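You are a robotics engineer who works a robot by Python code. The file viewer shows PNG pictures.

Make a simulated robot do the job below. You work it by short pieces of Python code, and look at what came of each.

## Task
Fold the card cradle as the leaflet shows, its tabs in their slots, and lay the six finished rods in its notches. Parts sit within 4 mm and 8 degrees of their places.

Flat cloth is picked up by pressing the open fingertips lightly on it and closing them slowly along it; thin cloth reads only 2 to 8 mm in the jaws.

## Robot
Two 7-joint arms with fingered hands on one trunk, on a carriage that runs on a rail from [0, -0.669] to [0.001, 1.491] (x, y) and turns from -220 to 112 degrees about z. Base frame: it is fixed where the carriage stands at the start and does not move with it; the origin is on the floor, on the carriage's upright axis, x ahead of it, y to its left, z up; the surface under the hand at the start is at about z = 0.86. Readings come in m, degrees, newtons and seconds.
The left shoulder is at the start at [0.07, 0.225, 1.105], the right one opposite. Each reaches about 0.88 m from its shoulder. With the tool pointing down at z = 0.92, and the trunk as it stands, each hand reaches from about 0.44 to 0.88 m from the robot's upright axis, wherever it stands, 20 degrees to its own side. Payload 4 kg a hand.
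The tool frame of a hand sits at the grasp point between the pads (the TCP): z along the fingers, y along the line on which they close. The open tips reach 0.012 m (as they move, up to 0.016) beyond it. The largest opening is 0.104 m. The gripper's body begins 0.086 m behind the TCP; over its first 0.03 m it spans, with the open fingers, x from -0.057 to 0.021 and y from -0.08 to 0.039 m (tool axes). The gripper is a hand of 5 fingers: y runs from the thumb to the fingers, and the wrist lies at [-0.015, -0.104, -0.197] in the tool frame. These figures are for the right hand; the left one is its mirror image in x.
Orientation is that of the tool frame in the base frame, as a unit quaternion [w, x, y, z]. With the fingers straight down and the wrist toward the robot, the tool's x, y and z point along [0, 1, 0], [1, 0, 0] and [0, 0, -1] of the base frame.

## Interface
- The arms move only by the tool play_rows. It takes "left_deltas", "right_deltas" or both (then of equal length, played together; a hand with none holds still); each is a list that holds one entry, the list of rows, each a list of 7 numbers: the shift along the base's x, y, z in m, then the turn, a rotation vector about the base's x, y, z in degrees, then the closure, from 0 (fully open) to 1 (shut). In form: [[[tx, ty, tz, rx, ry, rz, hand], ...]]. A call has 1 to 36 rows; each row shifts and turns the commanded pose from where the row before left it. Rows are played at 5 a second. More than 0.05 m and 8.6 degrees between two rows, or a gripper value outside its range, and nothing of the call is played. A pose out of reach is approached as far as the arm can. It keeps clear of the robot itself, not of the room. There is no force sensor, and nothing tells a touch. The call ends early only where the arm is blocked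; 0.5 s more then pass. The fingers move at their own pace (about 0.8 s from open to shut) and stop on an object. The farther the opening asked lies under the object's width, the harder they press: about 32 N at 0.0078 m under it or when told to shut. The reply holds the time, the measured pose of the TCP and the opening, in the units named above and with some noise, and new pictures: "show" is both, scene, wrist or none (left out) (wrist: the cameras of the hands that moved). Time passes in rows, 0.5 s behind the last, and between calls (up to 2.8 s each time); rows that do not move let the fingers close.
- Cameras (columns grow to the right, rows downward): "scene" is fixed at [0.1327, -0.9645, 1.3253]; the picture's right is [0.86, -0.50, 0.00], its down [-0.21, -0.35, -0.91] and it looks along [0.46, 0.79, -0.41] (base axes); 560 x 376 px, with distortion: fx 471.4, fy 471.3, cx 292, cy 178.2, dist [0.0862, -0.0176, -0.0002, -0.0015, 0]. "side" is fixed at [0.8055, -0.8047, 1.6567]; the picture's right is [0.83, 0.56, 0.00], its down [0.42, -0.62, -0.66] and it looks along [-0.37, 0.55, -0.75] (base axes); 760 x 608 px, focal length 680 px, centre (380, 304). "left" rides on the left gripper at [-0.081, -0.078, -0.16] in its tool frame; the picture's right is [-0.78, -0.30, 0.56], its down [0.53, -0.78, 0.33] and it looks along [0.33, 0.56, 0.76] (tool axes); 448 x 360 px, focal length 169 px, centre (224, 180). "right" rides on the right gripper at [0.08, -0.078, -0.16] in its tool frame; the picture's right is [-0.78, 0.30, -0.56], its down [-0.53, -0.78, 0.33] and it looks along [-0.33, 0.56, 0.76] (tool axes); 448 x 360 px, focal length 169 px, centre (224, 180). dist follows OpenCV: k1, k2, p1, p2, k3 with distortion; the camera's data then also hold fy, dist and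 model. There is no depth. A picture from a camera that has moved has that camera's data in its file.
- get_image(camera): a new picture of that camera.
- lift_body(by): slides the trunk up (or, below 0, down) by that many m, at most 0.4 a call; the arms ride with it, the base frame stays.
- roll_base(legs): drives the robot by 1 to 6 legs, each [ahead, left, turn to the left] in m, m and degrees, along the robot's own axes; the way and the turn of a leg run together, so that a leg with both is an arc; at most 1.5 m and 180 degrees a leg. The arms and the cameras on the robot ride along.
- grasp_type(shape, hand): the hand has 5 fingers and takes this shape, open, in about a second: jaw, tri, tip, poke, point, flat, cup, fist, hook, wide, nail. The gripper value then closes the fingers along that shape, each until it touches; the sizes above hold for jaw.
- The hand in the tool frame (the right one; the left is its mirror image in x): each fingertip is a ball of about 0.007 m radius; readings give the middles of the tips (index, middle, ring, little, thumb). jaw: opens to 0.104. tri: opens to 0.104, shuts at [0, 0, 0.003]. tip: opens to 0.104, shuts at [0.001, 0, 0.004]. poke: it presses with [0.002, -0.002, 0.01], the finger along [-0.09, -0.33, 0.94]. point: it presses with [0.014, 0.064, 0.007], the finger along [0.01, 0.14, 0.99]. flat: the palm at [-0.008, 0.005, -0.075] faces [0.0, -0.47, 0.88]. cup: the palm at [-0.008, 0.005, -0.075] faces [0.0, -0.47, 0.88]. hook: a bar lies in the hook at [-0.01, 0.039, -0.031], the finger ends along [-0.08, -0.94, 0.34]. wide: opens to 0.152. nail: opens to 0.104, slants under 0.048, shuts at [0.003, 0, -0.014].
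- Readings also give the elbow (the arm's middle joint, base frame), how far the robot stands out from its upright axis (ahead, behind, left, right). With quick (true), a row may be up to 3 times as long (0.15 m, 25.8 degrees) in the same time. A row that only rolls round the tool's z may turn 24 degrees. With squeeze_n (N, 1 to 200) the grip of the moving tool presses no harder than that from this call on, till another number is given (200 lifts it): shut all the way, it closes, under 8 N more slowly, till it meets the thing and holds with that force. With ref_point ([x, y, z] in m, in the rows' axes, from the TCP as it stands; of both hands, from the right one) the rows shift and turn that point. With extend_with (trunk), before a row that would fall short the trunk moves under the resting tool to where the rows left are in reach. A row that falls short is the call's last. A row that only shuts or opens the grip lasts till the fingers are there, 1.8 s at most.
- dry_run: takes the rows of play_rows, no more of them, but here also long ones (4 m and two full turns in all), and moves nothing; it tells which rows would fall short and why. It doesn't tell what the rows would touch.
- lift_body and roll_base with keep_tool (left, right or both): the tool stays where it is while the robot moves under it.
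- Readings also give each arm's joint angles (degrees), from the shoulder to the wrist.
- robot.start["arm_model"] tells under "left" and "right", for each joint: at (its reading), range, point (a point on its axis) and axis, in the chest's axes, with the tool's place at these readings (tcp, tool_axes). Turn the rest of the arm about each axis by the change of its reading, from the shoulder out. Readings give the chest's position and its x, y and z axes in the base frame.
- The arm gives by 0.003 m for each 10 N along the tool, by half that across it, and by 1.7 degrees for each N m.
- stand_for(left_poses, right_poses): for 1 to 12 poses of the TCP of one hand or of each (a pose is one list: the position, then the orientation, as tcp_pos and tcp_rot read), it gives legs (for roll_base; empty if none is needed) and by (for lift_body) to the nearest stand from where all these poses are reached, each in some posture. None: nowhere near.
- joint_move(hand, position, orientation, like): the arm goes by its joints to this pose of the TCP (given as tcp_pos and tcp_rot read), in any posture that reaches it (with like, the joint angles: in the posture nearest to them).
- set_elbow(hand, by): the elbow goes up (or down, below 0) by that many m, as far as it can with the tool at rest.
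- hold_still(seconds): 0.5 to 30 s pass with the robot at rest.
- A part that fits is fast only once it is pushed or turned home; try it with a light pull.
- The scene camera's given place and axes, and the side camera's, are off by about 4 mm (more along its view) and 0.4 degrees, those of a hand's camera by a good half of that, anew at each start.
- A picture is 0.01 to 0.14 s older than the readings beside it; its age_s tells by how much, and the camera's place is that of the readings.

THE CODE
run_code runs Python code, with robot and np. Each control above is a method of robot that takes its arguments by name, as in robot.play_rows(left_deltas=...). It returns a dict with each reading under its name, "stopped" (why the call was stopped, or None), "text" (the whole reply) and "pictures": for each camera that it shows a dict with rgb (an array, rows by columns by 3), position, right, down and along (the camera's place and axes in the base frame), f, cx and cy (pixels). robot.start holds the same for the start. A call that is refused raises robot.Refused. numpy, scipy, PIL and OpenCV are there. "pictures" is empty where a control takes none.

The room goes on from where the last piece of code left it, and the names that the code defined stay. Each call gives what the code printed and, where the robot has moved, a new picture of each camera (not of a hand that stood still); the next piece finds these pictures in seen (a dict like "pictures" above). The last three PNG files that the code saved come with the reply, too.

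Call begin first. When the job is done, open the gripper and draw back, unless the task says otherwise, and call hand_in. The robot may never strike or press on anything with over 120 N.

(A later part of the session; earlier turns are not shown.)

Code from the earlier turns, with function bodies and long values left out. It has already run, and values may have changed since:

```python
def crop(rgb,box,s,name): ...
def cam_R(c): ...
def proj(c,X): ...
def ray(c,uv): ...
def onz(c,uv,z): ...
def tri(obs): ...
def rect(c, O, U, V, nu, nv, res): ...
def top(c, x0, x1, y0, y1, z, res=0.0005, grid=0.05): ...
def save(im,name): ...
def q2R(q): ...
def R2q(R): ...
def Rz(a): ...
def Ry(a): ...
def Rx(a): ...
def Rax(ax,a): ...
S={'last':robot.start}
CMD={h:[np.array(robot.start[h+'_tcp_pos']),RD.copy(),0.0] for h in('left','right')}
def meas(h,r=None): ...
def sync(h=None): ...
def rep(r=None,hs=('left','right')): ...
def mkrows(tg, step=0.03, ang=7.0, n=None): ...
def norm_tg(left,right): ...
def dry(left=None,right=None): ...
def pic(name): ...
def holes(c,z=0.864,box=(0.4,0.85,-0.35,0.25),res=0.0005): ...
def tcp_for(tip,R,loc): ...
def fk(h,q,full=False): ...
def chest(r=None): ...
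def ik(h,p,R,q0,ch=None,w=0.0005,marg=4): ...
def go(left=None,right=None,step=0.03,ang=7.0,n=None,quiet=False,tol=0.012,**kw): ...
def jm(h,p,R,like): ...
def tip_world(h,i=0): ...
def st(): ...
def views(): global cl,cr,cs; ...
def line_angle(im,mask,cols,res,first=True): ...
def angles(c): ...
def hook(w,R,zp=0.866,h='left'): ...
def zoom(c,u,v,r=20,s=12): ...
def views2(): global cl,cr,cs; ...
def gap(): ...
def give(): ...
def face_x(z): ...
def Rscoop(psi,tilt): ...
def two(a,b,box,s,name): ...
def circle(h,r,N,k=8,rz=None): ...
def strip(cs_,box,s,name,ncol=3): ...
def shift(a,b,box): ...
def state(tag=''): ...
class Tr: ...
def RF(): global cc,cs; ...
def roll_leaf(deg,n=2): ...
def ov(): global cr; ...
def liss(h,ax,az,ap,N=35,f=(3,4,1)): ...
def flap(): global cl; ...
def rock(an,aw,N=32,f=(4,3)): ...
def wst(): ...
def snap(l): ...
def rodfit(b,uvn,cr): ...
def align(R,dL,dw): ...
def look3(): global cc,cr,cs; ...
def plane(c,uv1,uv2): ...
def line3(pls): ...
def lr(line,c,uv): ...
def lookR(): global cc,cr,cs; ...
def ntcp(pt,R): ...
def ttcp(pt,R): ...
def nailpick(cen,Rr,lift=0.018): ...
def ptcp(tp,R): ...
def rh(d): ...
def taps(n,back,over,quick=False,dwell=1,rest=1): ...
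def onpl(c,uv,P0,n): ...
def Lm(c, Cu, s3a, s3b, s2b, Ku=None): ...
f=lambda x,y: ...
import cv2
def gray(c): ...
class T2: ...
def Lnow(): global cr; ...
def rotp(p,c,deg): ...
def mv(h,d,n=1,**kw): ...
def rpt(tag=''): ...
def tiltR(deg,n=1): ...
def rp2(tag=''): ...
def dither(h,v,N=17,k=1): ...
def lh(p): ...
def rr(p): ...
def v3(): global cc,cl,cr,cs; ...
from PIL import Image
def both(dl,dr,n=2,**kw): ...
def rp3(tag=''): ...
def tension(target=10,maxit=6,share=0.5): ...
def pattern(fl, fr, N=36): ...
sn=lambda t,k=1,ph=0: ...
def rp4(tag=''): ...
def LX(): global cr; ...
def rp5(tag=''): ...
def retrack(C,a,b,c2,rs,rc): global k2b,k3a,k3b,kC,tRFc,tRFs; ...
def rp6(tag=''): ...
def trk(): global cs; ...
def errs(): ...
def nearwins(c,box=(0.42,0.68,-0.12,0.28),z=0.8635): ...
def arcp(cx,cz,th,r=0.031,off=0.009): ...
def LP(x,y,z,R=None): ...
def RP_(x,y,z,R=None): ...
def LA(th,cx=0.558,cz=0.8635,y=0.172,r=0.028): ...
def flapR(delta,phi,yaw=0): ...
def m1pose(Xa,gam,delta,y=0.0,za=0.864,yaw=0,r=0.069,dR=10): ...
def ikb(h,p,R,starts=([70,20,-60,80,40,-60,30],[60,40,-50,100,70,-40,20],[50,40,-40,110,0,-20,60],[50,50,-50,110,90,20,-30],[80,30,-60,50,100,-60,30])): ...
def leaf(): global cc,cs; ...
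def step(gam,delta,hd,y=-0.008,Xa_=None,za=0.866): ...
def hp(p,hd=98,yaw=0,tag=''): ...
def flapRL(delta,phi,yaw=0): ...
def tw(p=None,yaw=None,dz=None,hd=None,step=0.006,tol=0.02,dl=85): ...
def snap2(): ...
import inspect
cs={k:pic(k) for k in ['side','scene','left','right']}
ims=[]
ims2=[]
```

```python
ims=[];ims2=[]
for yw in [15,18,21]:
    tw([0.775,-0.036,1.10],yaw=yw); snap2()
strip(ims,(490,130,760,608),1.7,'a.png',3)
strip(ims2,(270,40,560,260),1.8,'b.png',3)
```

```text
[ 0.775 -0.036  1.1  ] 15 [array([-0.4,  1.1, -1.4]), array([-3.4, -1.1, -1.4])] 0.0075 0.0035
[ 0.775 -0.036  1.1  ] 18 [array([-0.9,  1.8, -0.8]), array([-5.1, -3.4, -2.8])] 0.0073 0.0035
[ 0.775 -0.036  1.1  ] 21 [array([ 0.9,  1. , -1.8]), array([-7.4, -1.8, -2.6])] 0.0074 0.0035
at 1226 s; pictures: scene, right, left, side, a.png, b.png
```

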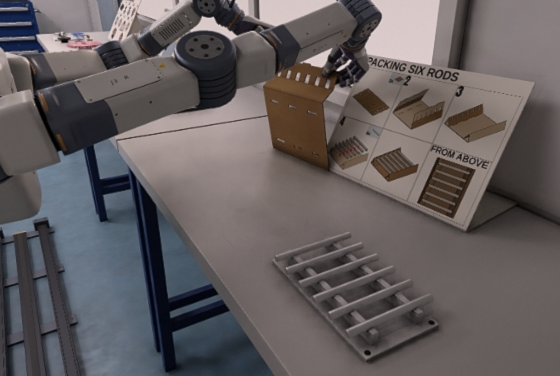

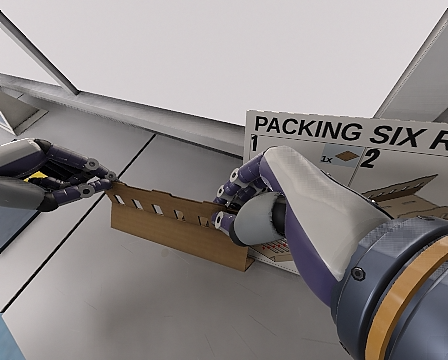

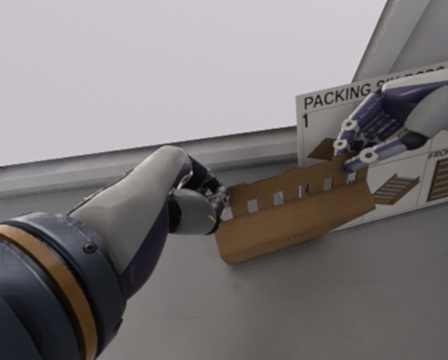

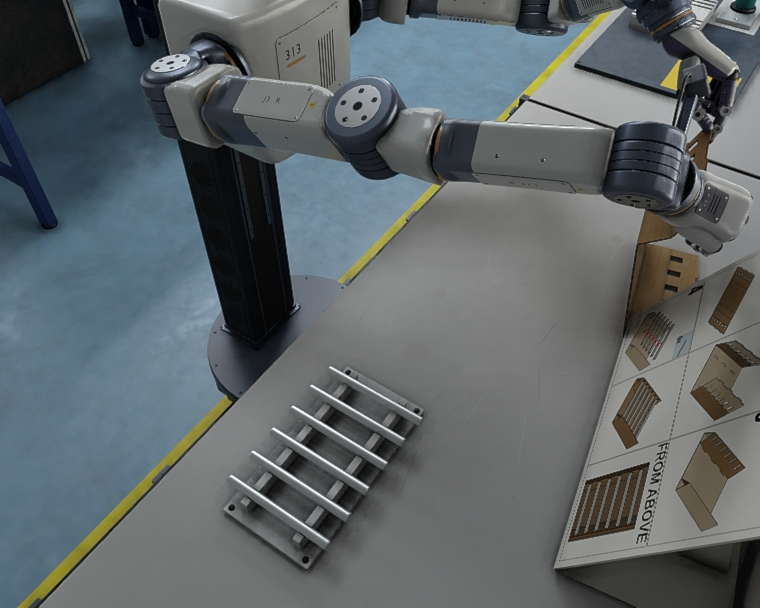

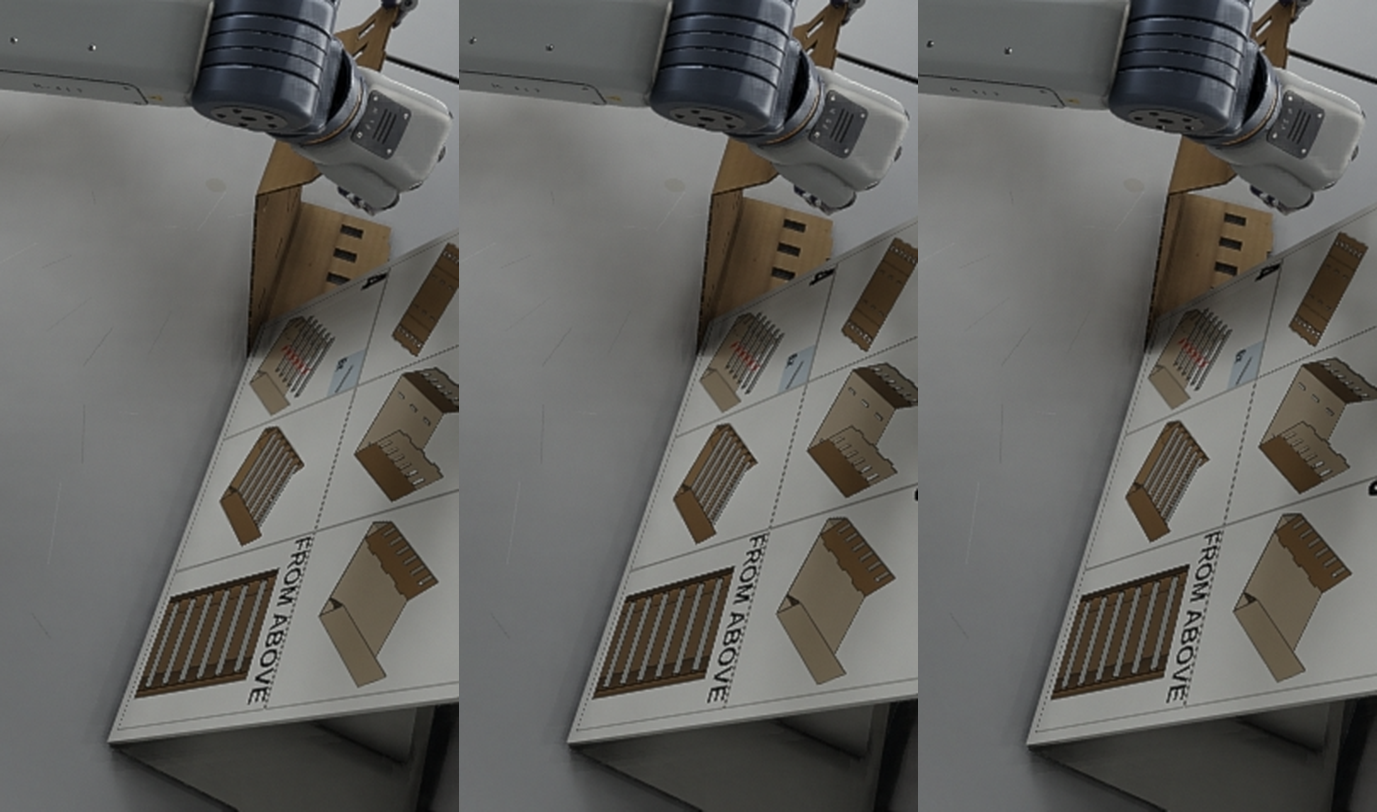

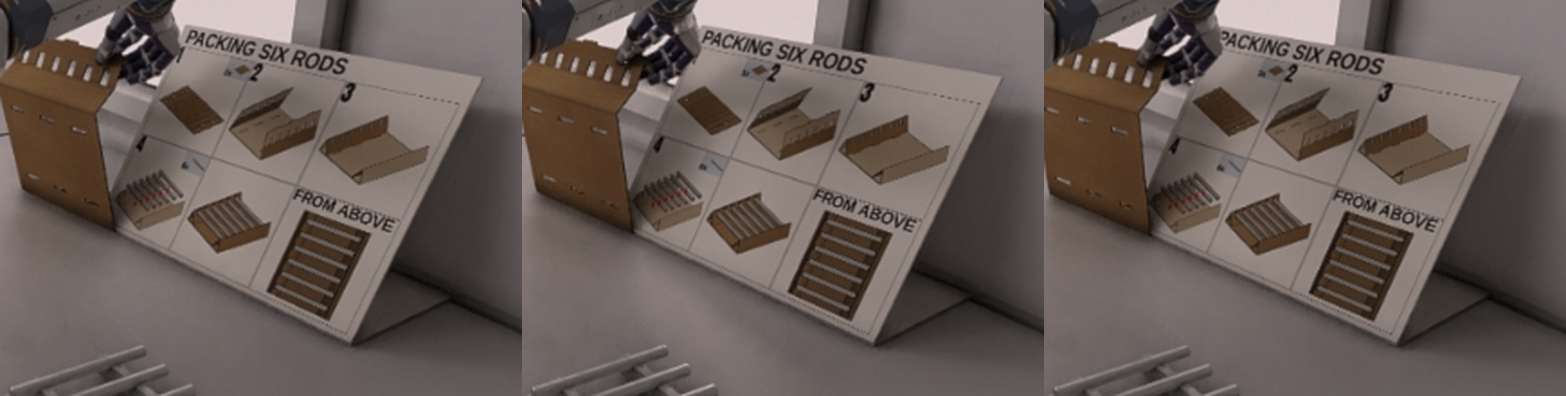

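```python
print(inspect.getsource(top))
c=ims[-1]
crop(c['rgb'],(600,200,740,370),6,'a.png')
a=[top(k,0.65,0.95,-0.5,0.2,0.866,0.001) for k in ims]
print(type(a[0]))
save(np.hstack(a),'b.png')
```

```text
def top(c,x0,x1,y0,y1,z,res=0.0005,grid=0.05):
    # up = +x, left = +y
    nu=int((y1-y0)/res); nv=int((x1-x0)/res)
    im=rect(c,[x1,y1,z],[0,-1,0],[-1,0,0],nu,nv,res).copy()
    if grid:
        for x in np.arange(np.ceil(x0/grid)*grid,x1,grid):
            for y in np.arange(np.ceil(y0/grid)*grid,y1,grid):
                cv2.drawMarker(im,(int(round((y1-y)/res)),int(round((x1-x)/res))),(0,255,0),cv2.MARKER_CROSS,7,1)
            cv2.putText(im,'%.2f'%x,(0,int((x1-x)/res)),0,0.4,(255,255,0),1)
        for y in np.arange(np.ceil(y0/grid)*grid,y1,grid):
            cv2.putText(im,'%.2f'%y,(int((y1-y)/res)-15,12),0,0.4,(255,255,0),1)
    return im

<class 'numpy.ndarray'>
at 1226 s; pictures: a.png
```

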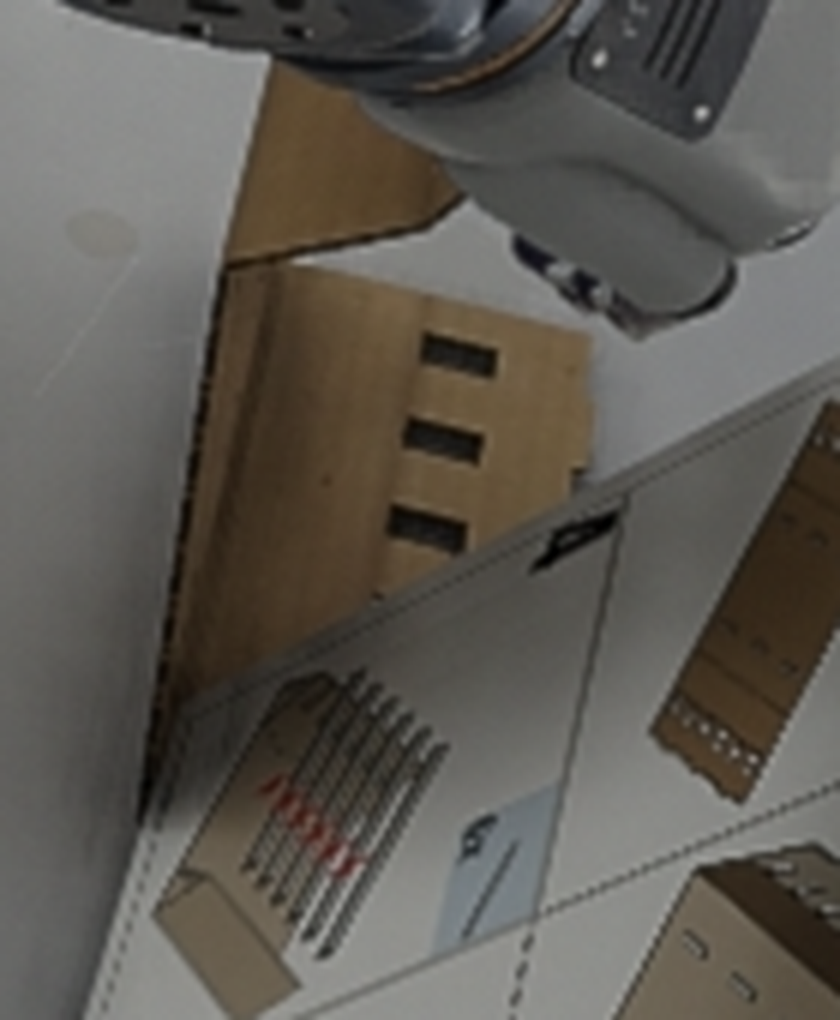

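View b.png

```text
The path b.png is not an absolute path, it should start with `/`. Maybe you meant /b.png?
```

```python
Image.fromarray(np.hstack(a[::2])).save('t.png')
def pt(u,v): return (600+u/6-0.5,200+v/6-0.5)
w1=onz(c,pt(460,353),0.868); w3=onz(c,pt(427,530),0.868)
print(w1,w3,np.degrees(np.arctan2(-(w1-w3)[0],(w1-w3)[1])))
l1=onz(c,pt(140,820),0.865); l2=onz(c,(555,567),0.865)
print(l1,l2,np.degrees(np.arctan2(-(l1-l2)[0],(l1-l2)[1])))
```

```text
[0.76610823 0.1276378  0.868     ] [0.77993222 0.05729731 0.868     ] 11.118615123826617
[ 0.75231224 -0.07617136  0.865     ] [ 0.81077339 -0.44911677  0.865     ] 8.908915273752852
at 1226 s; pictures: t.png
```

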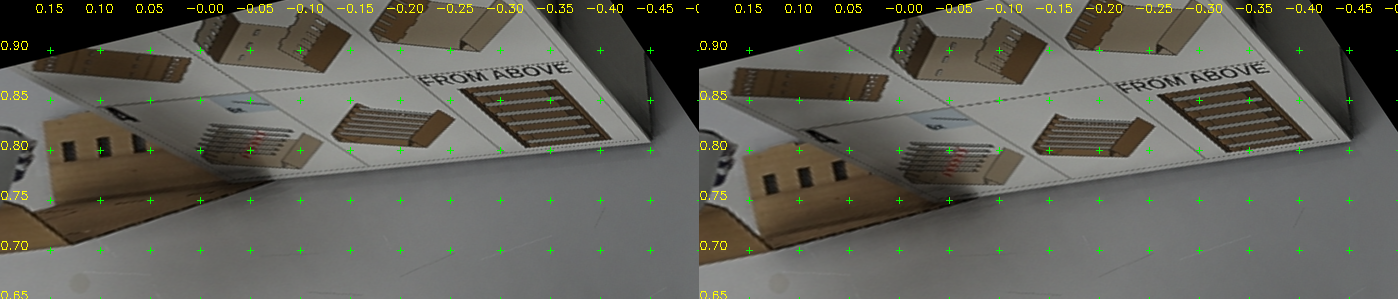

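```python
ims=[];ims2=[]
tw([0.765,-0.036,1.10],yaw=11); snap2()
tw([0.765,-0.036,1.112],yaw=11); snap2()
tw([0.765,-0.036,1.124],yaw=11); snap2()
strip(ims,(490,130,760,608),1.7,'a.png',3)
strip(ims2,(250,30,560,260),1.7,'b.png',3)
```

```text
[ 0.765 -0.036  1.1  ] 11 [array([-0.1,  0.3, -0.8]), array([-5.5, -1. , -2.7])] 0.0074 0.0037
[ 0.765 -0.036  1.112] 11 [array([-0.2, -0.4, -2.2]), array([-4.9, -2.7, -4.1])] 0.0074 0.0037
[ 0.765 -0.036  1.124] 11 [array([-1.8, -0.1,  0.5]), array([-6.1, -1.8, -4.6])] 0.0074 0.0039
at 1230 s; pictures: scene, right, left, side, a.png, b.png
```

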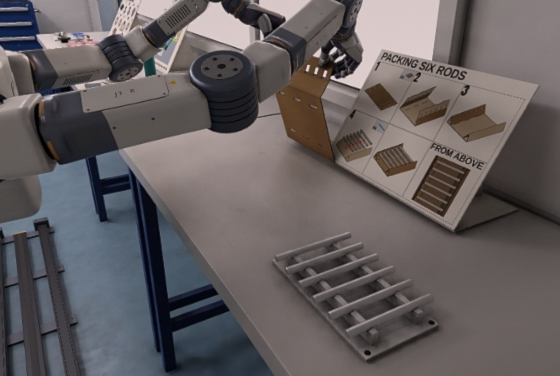

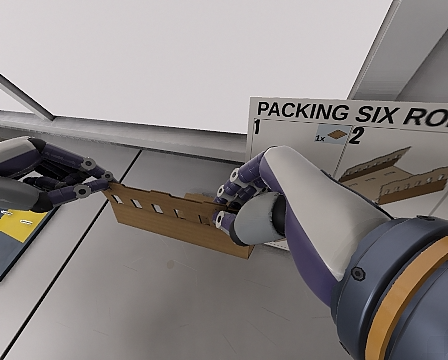

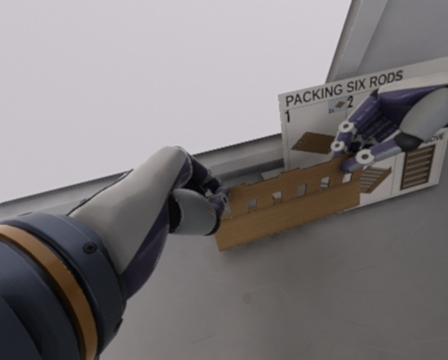

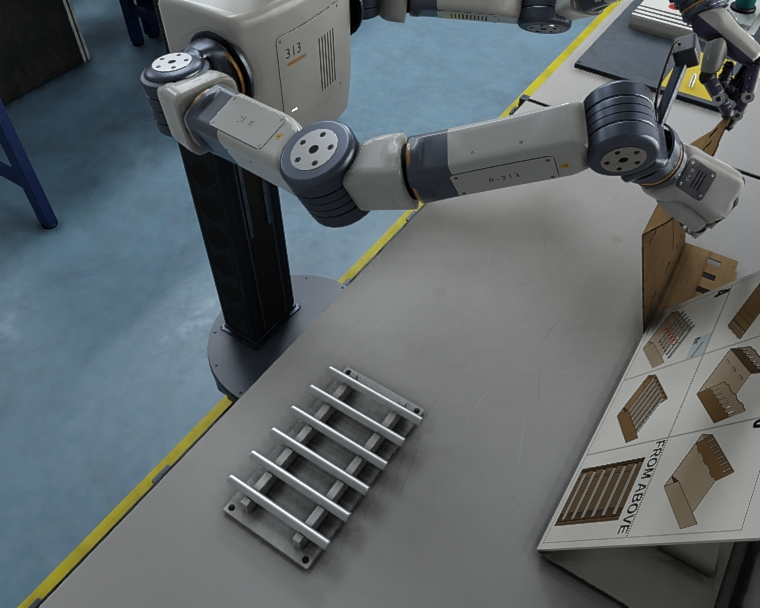

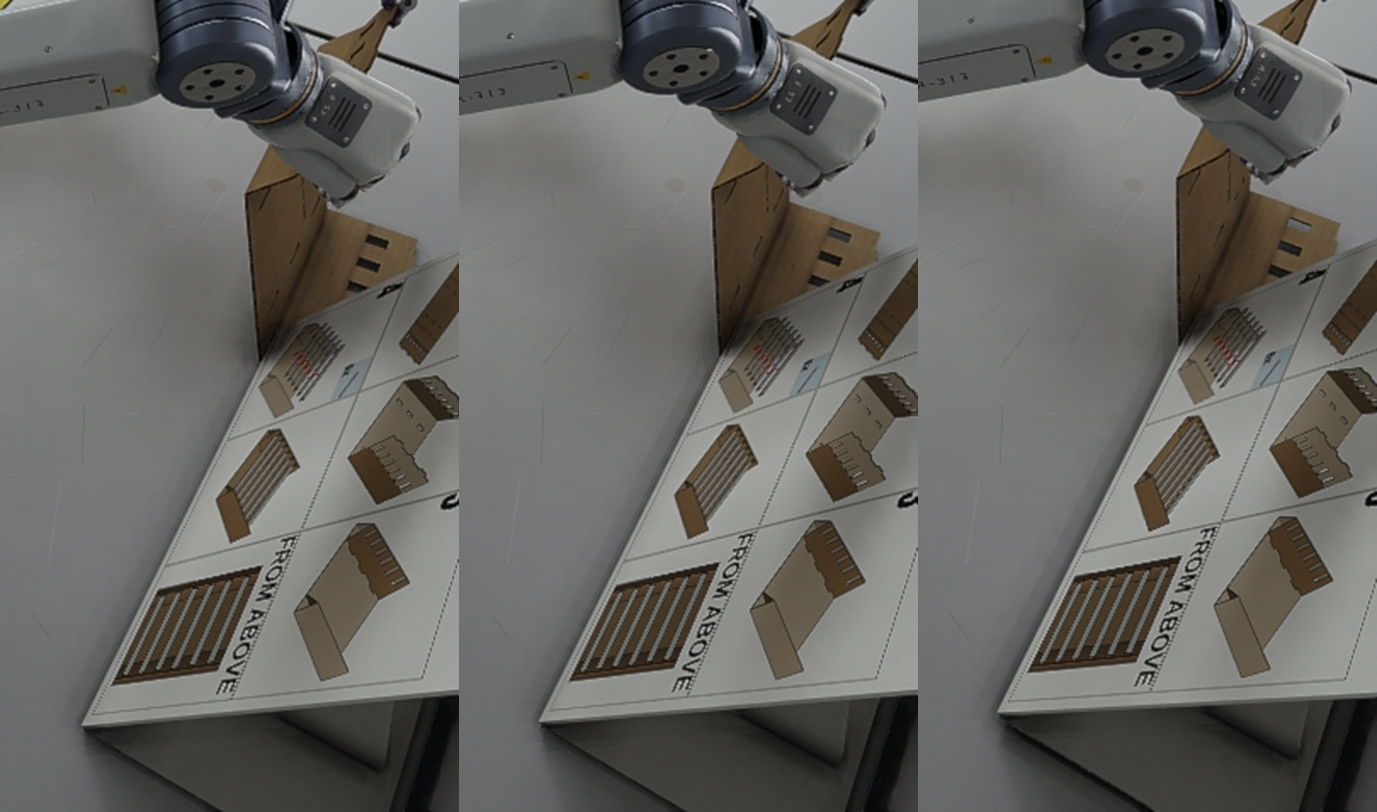

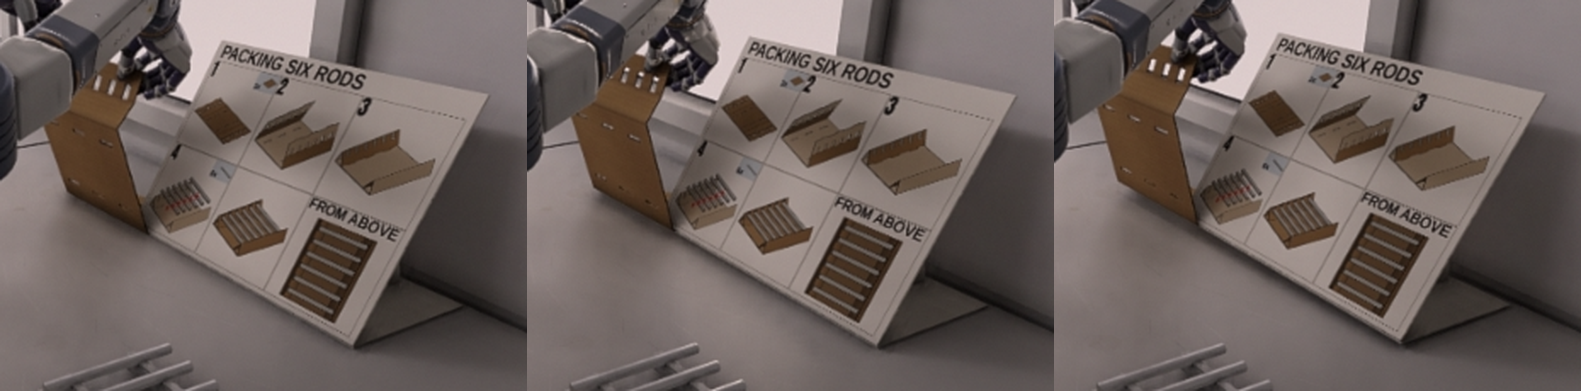

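```python
cs_,cc=ims[-1],ims2[-1]
r1=np.hstack([zoom(cs_,540,550),zoom(cs_,645,332),zoom(cs_,643,235)])
r2=np.hstack([zoom(cc,456,231),zoom(cc,334,161),zoom(cc,290,139)])
save(np.vstack([r1,r2]),'a.png')
print(S['last']['text'][:1500])
```

```text
time_s: 1230.3
left_tcp_pos: [0.732, 0.1242, 1.1245]
left_tcp_rot: [0.217, 0.671, 0.694, -0.146]
left_gripper_width: 0.0074
left_shape: tip
left_fingertips: [[0.0001, 0.0215, 0.0059], [0.0075, -0.0032, -0.0594], [0.0253, -0.0055, -0.0652], [0.037, -0.005, -0.071], [-0.0049, 0.0158, -0.0099]]
left_joint angles: [86.4, 27.5, -49.3, 69.7, 65.1, -74.6, 46.2]
left_elbow: [0.3777, 0.3674, 1.1008]
right_tcp_pos: [0.7589, -0.0378, 1.1194]
right_tcp_rot: [-0.319, 0.658, 0.647, 0.216]
right_gripper_width: 0.0039
right_shape: jaw
right_fingertips: [[0.0061, 0.0047, 0.0014], [-0.0103, 0.0039, -0.0003], [-0.0273, 0.0028, 0.0002], [-0.0426, 0.0077, -0.0124], [-0.0015, -0.0076, 0.0022]]
right_joint angles: [97.0, 15.8, -68.5, 42.1, 97.5, -65.0, 40.3]
right_elbow: [0.3968, -0.301, 1.1536]
left joints allow a turn about the tool's z of: [80.0, -80.0]
right joints allow a turn about the tool's z of: [30.0, -50.0]
trunk travel left (down, up): [-0.6, 0.34]
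robot x, y, heading: [0.0016, 0.0008, -0.1]
stands out: [0.812, 0.228, 1.711, 0.889]
chest position: [-0.0002, 0.0002, 1.106]
chest axes: [[1.0, -0.0016, -0.0003], [0.0016, 1.0, 0.0], [0.0003, 0.0, 1.0]]
at 1230 s; pictures: a.png
```

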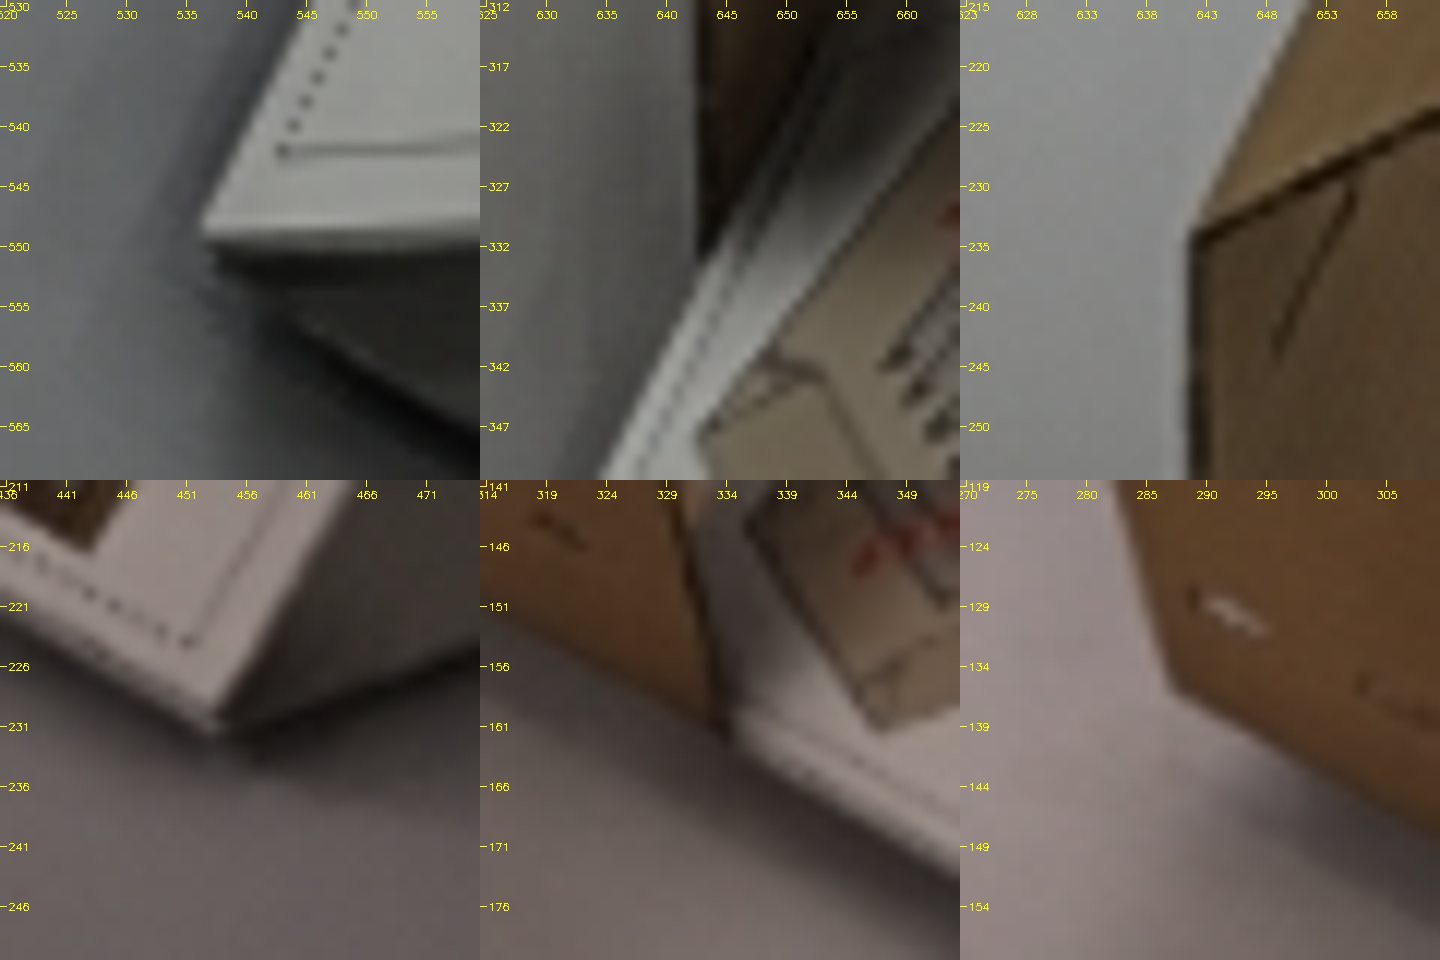

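```python
RFp,e=tri([(cs_,(536.3,549)),(cc,(453.3,231))]); print('RF',RFp,e)
Kp,e=tri([(cs_,(643,333.5)),(cc,(333.8,161.5))]); print('K',Kp,e)
# left end of far crease: in scene (287.3,136.3); at 0.221 from K
d=ray(cc,(287.3,136.3)); o=np.array(cc['position'])
for t in np.linspace(1.1,1.45,3501):
    X=o+t*d
    if X[1]>Kp[1] and abs(np.linalg.norm(X-Kp)-0.221)<0.0001: print(X, proj(cs_,X))
```

```text
RF [ 0.7843473  -0.44484112  0.86833881] [array([-0.1,  1.3]), array([-0.7, -0.5])]
K [ 0.77601359 -0.06617759  0.8772946 ] [array([0. , 0.1]), array([-0., -0.])]
[0.76701233 0.15456618 0.87948758] [684.16252782 244.06646631]
[0.76705892 0.15464838 0.87945483] [684.19942255 244.06320525]
[0.76710552 0.15473058 0.87942208] [684.23631383 244.05994449]
at 1230 s; pictures: none, as the robot has not moved
```

```python
ims=[];ims2=[]
snap2()
tw([0.76,-0.036,1.136],yaw=9); snap2()
tw([0.76,-0.036,1.148],yaw=9); snap2()
strip(ims,(490,130,760,608),1.7,'a.png',3)
strip(ims2,(250,20,560,260),1.7,'b.png',3)
```

```text
[ 0.76  -0.036  1.136] 9 [array([-0.7,  1.3, -1. ]), array([-7.4, -0.9, -4.8])] 0.0074 0.0039
[ 0.76  -0.036  1.148] 9 [array([-0.6,  1.4, -1.5]), array([-6.2, -1.4, -3.9])] 0.0073 0.004
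at 1233 s; pictures: scene, right, left, side, a.png, b.png
```

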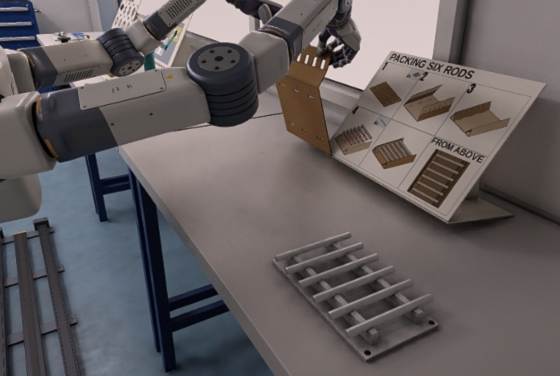

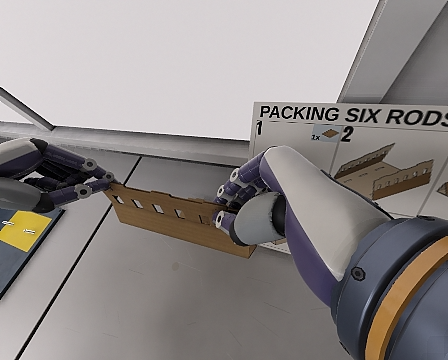

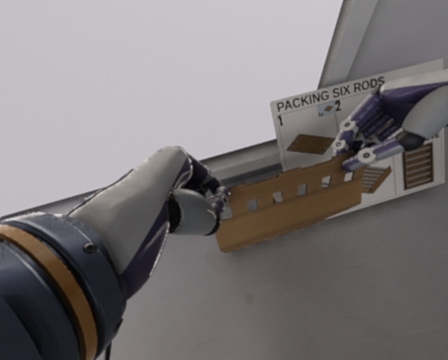

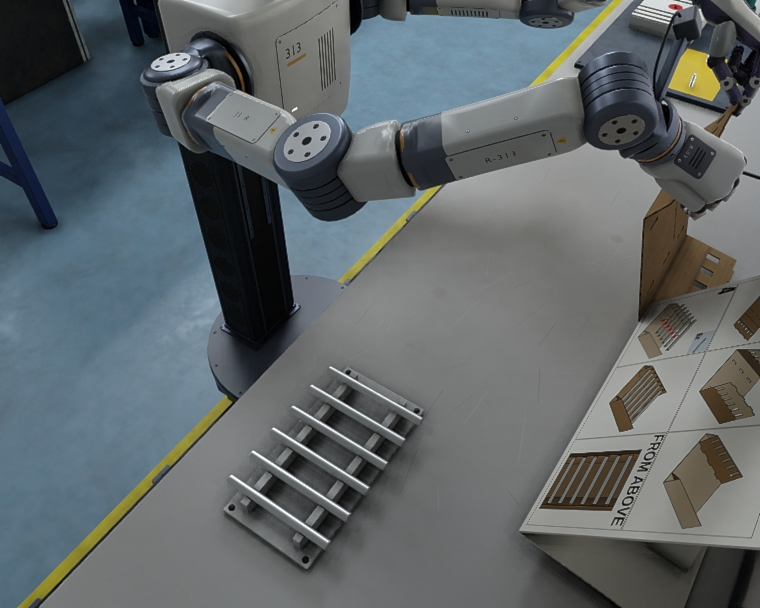

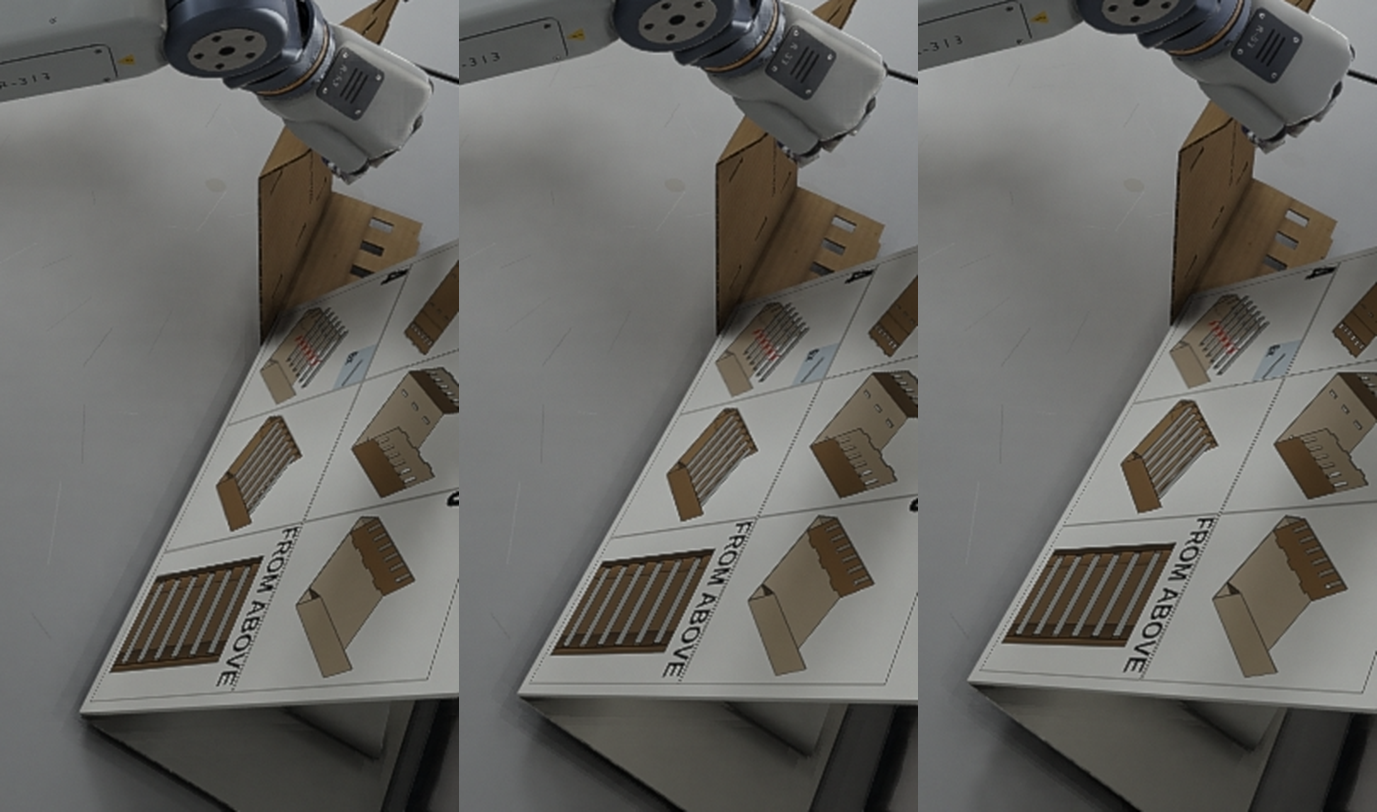

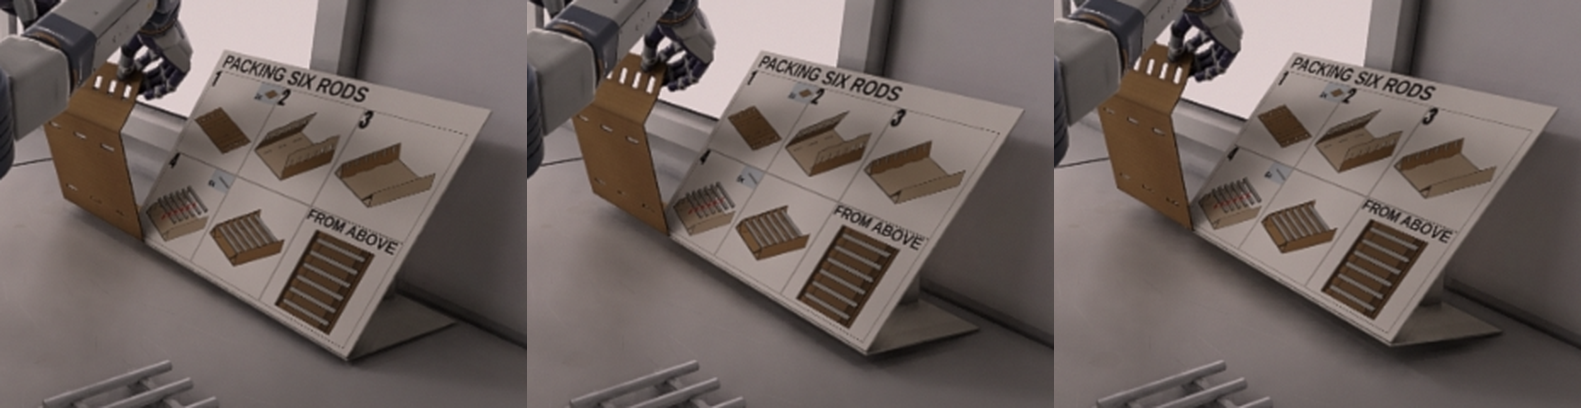

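```python
ims=[];ims2=[]
snap2()
robot.hold_still(seconds=30)
snap2()
for I,nm in((ims,'a.png'),(ims2,'b.png')):
    g0=cv2.cvtColor(I[0]['rgb'],cv2.COLOR_RGB2GRAY); g1=cv2.cvtColor(I[1]['rgb'],cv2.COLOR_RGB2GRAY)
    im=np.dstack([g0,g1,g1])
    crop(im,(490,130,760,608) if nm=='a.png' else (250,20,560,260),2.2 if nm=='a.png' else 3.5,nm)
def shift(I,box):
    g=[cv2.cvtColor(k['rgb'],cv2.COLOR_RGB2GRAY).astype(np.float32)[box[1]:box[3],box[0]:box[2]] for k in I]
    W=np.eye(2,3,dtype=np.float32)
    cc_,W=cv2.findTransformECC(g[0],g[-1],W,cv2.MOTION_TRANSLATION)
    return np.round(W[:,2],2)
print(shift(ims,(545,450,640,510)),shift(ims,(640,305,700,360)),shift(ims,(695,245,735,285)))
```

```text
[-1.9  -0.26] [-3.67 -1.52] [-3.59 -1.59]
at 1263 s; pictures: scene, side, a.png, b.png
```

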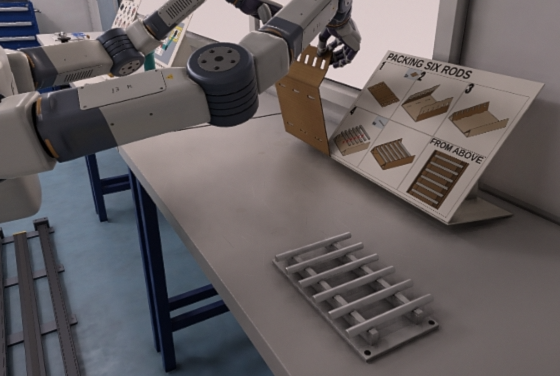

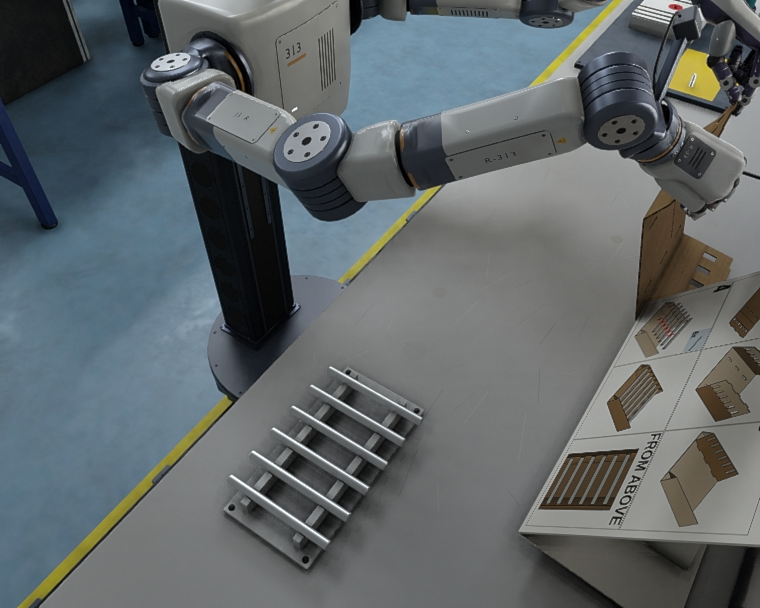

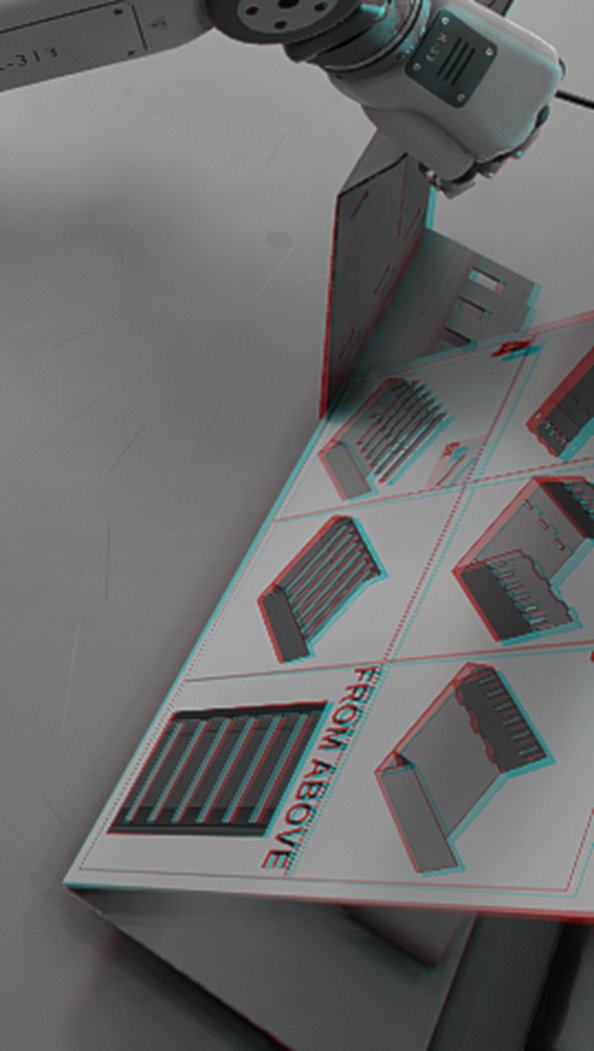

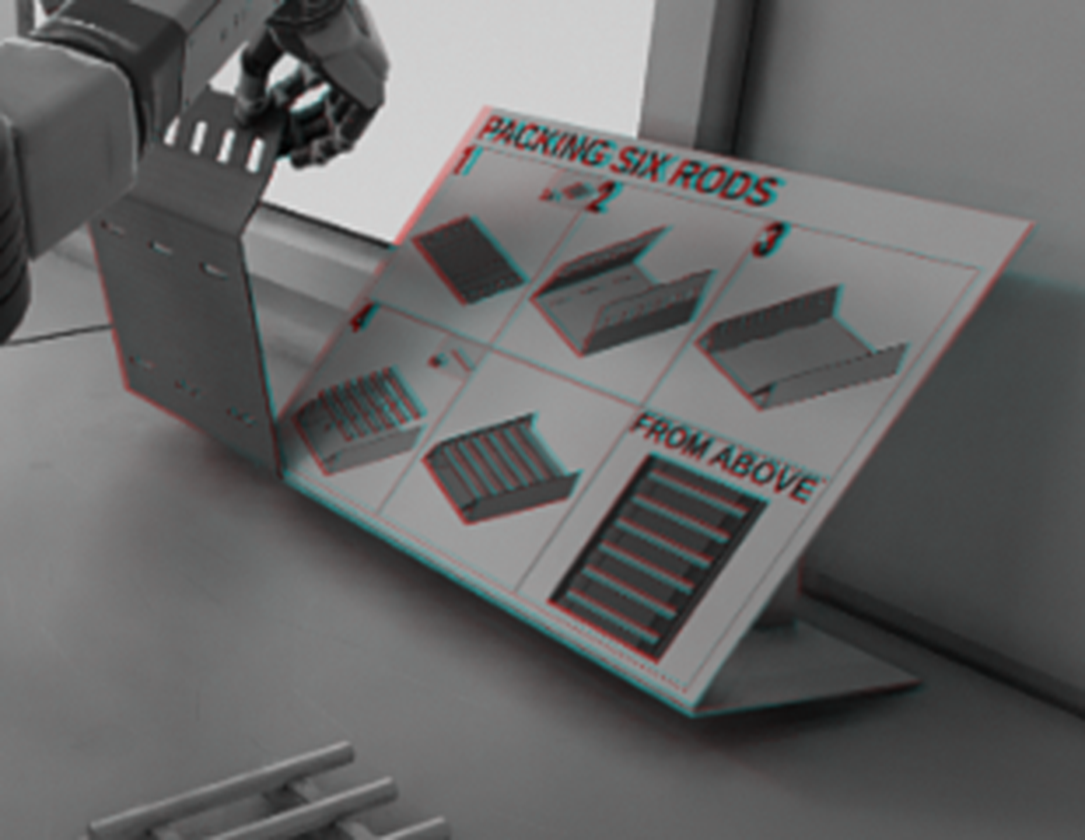

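```python
for i in range(4):
    robot.hold_still(seconds=30); snap2()
bs={'lf_RF':(515,505,560,545),'lf_above':(545,450,640,510),'lf_p4':(640,305,700,360),'K':(628,300,656,335),'win':(695,245,735,285),'nearcrease':(632,205,660,235)}
for k,b in bs.items(): print('side',k,[tuple(shift([ims[0],im],b)) for im in ims[1:]])
bs={'RF':(435,205,470,232),'TR':(520,72,552,100),'TL':(380,45,420,75),'K':(322,140,345,165),'cardL':(280,118,305,142),'nearL':(272,76,300,96)}
for k,b in bs.items(): print('scene',k,[tuple(shift([ims2[0],im],b)) for im in ims2[1:]])
print(errs())
```

```text
side lf_RF [(np.float32(-0.71), np.float32(0.63)), (np.float32(-1.06), np.float32(1.11)), (np.float32(-1.31), np.float32(1.47)), (np.float32(-1.29), np.float32(1.72)), (np.float32(-1.32), np.float32(1.94))]
side lf_above [(np.float32(-1.9), np.float32(-0.26)), (np.float32(-2.71), np.float32(-0.36)), (np.float32(-3.26), np.float32(-0.31)), (np.float32(-3.66), np.float32(-0.12)), (np.float32(-4.02), np.float32(0.18))]
side lf_p4 [(np.float32(-3.67), np.float32(-1.52)), (np.float32(-6.42), np.float32(-2.4)), (np.float32(-7.71), np.float32(-2.67)), (np.float32(-8.08), np.float32(-2.55)), (np.float32(-8.06), np.float32(-2.5))]
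side K [(np.float32(-2.88), np.float32(-1.38)), (np.float32(-5.26), np.float32(-2.24)), (np.float32(-6.27), np.float32(-2.37)), (np.float32(-6.32), np.float32(-2.1)), (np.float32(-6.12), np.float32(-1.81))]
side win [(np.float32(-3.59), np.float32(-1.59)), (np.float32(-6.2), np.float32(-2.2)), (np.float32(-7.44), np.float32(-2.61)), (np.float32(-7.32), np.float32(-2.48)), (np.float32(-6.7), np.float32(-2.38))]
side nearcrease [(np.float32(-0.63), np.float32(0.66)), (np.float32(-0.74), np.float32(0.47)), (np.float32(-0.65), np.float32(0.89)), (np.float32(-0.38), np.float32(1.5)), (np.float32(-0.45), np.float32(1.44))]
scene RF [(np.float32(-0.27), np.float32(1.28)), (np.float32(-0.09), np.float32(1.67)), (np.float32(-0.11), np.float32(2.07)), (np.float32(-0.22), np.float32(2.56)), (np.float32(-0.38), np.float32(2.99))]
scene TR [(np.float32(-1.76), np.float32(0.07)), (np.float32(-2.6), np.float32(0.01)), (np.float32(-3.08), np.float32(0.37)), (np.float32(-3.62), np.float32(0.29)), (np.float32(-3.87), np.float32(0.63))]
scene TL [(np.float32(-2.59), np.float32(-0.3)), (np.float32(-4.31), np.float32(-0.27)), (np.float32(-5.21), np.float32(-0.25)), (np.float32(-5.53), np.float32(-0.24)), (np.float32(-5.58), np.float32(-0.42))]
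scene K [(np.float32(-1.61), np.float32(0.77)), (np.float32(-2.63), np.float32(1.37)), (np.float32(-3.08), np.float32(1.86)), (np.float32(-2.97), np.float32(2.06)), (np.float32(-2.91), np.float32(2.08))]
scene cardL [(np.float32(-1.16), np.float32(0.58)), (np.float32(-2.26), np.float32(1.03)), (np.float32(-2.99), np.float32(1.26)), (np.float32(-2.99), np.float32(1.47)), (np.float32(-2.82), np.float32(1.39))]
scene nearL [(np.float32(-0.63), np.float32(-0.13)), (np.float32(-0.95), np.float32(-0.06)), (np.float32(-0.93), np.float32(0.14)), (np.float32(-0.96), np.float32(0.05)), (np.float32(-0.9), np.float32(0.06))]
[array([-0.6,  1.4, -1.5]), array([-6.2, -1.4, -3.9])]
at 1383 s; pictures: scene, side
```

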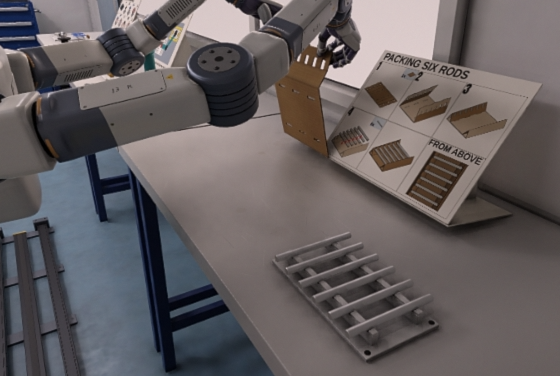

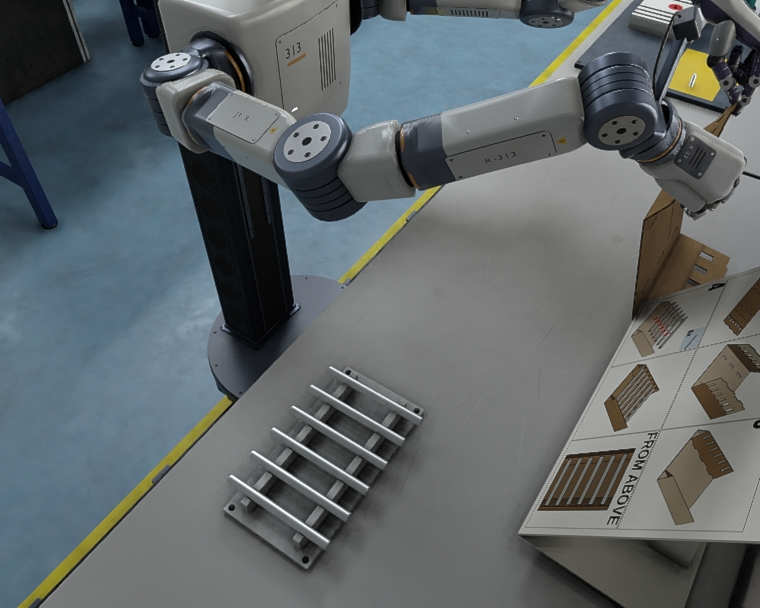

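```python
ims=[];ims2=[]
tw([0.76,-0.036,1.12],yaw=6); 
tw([0.755,-0.036,1.10],yaw=5); snap2()
p,R,g=CMD['left']
go(left=(p,R,0.5),n=3,quiet=True)
go(left=(p,R,0.5),n=2,quiet=True)
go(left=(p-0.06*R[:,2],R,0.5),n=4)
snap2()
strip(ims,(490,30,760,608),1.5,'a.png',2)
```

```text
[ 0.76  -0.036  1.12 ] 6 [array([-1.4,  0. , -0.3]), array([-6.6, -1.5, -4.7])] 0.0064 0.005
[ 0.755 -0.036  1.1  ] 5 [array([-0.5, -0.7,  1.1]), array([-7.3, -1.4, -2.9])] 0.0064 0.0047
left p [0.7383 0.1555 1.1511] err mm [ 0.5 -1.3 -0.7] rot err [-0.  -0.1 -0.1] w 0.0515 q [89.5, 27.2, -45.9, 60.5, 71.9, -76.7, 32.3] elb [0.3807, 0.3646, 1.1207]
t 1390.7 stopped None chest [-0.0014, -0.0002, 1.1088]
at 1391 s; pictures: scene, right, left, side, a.png
```

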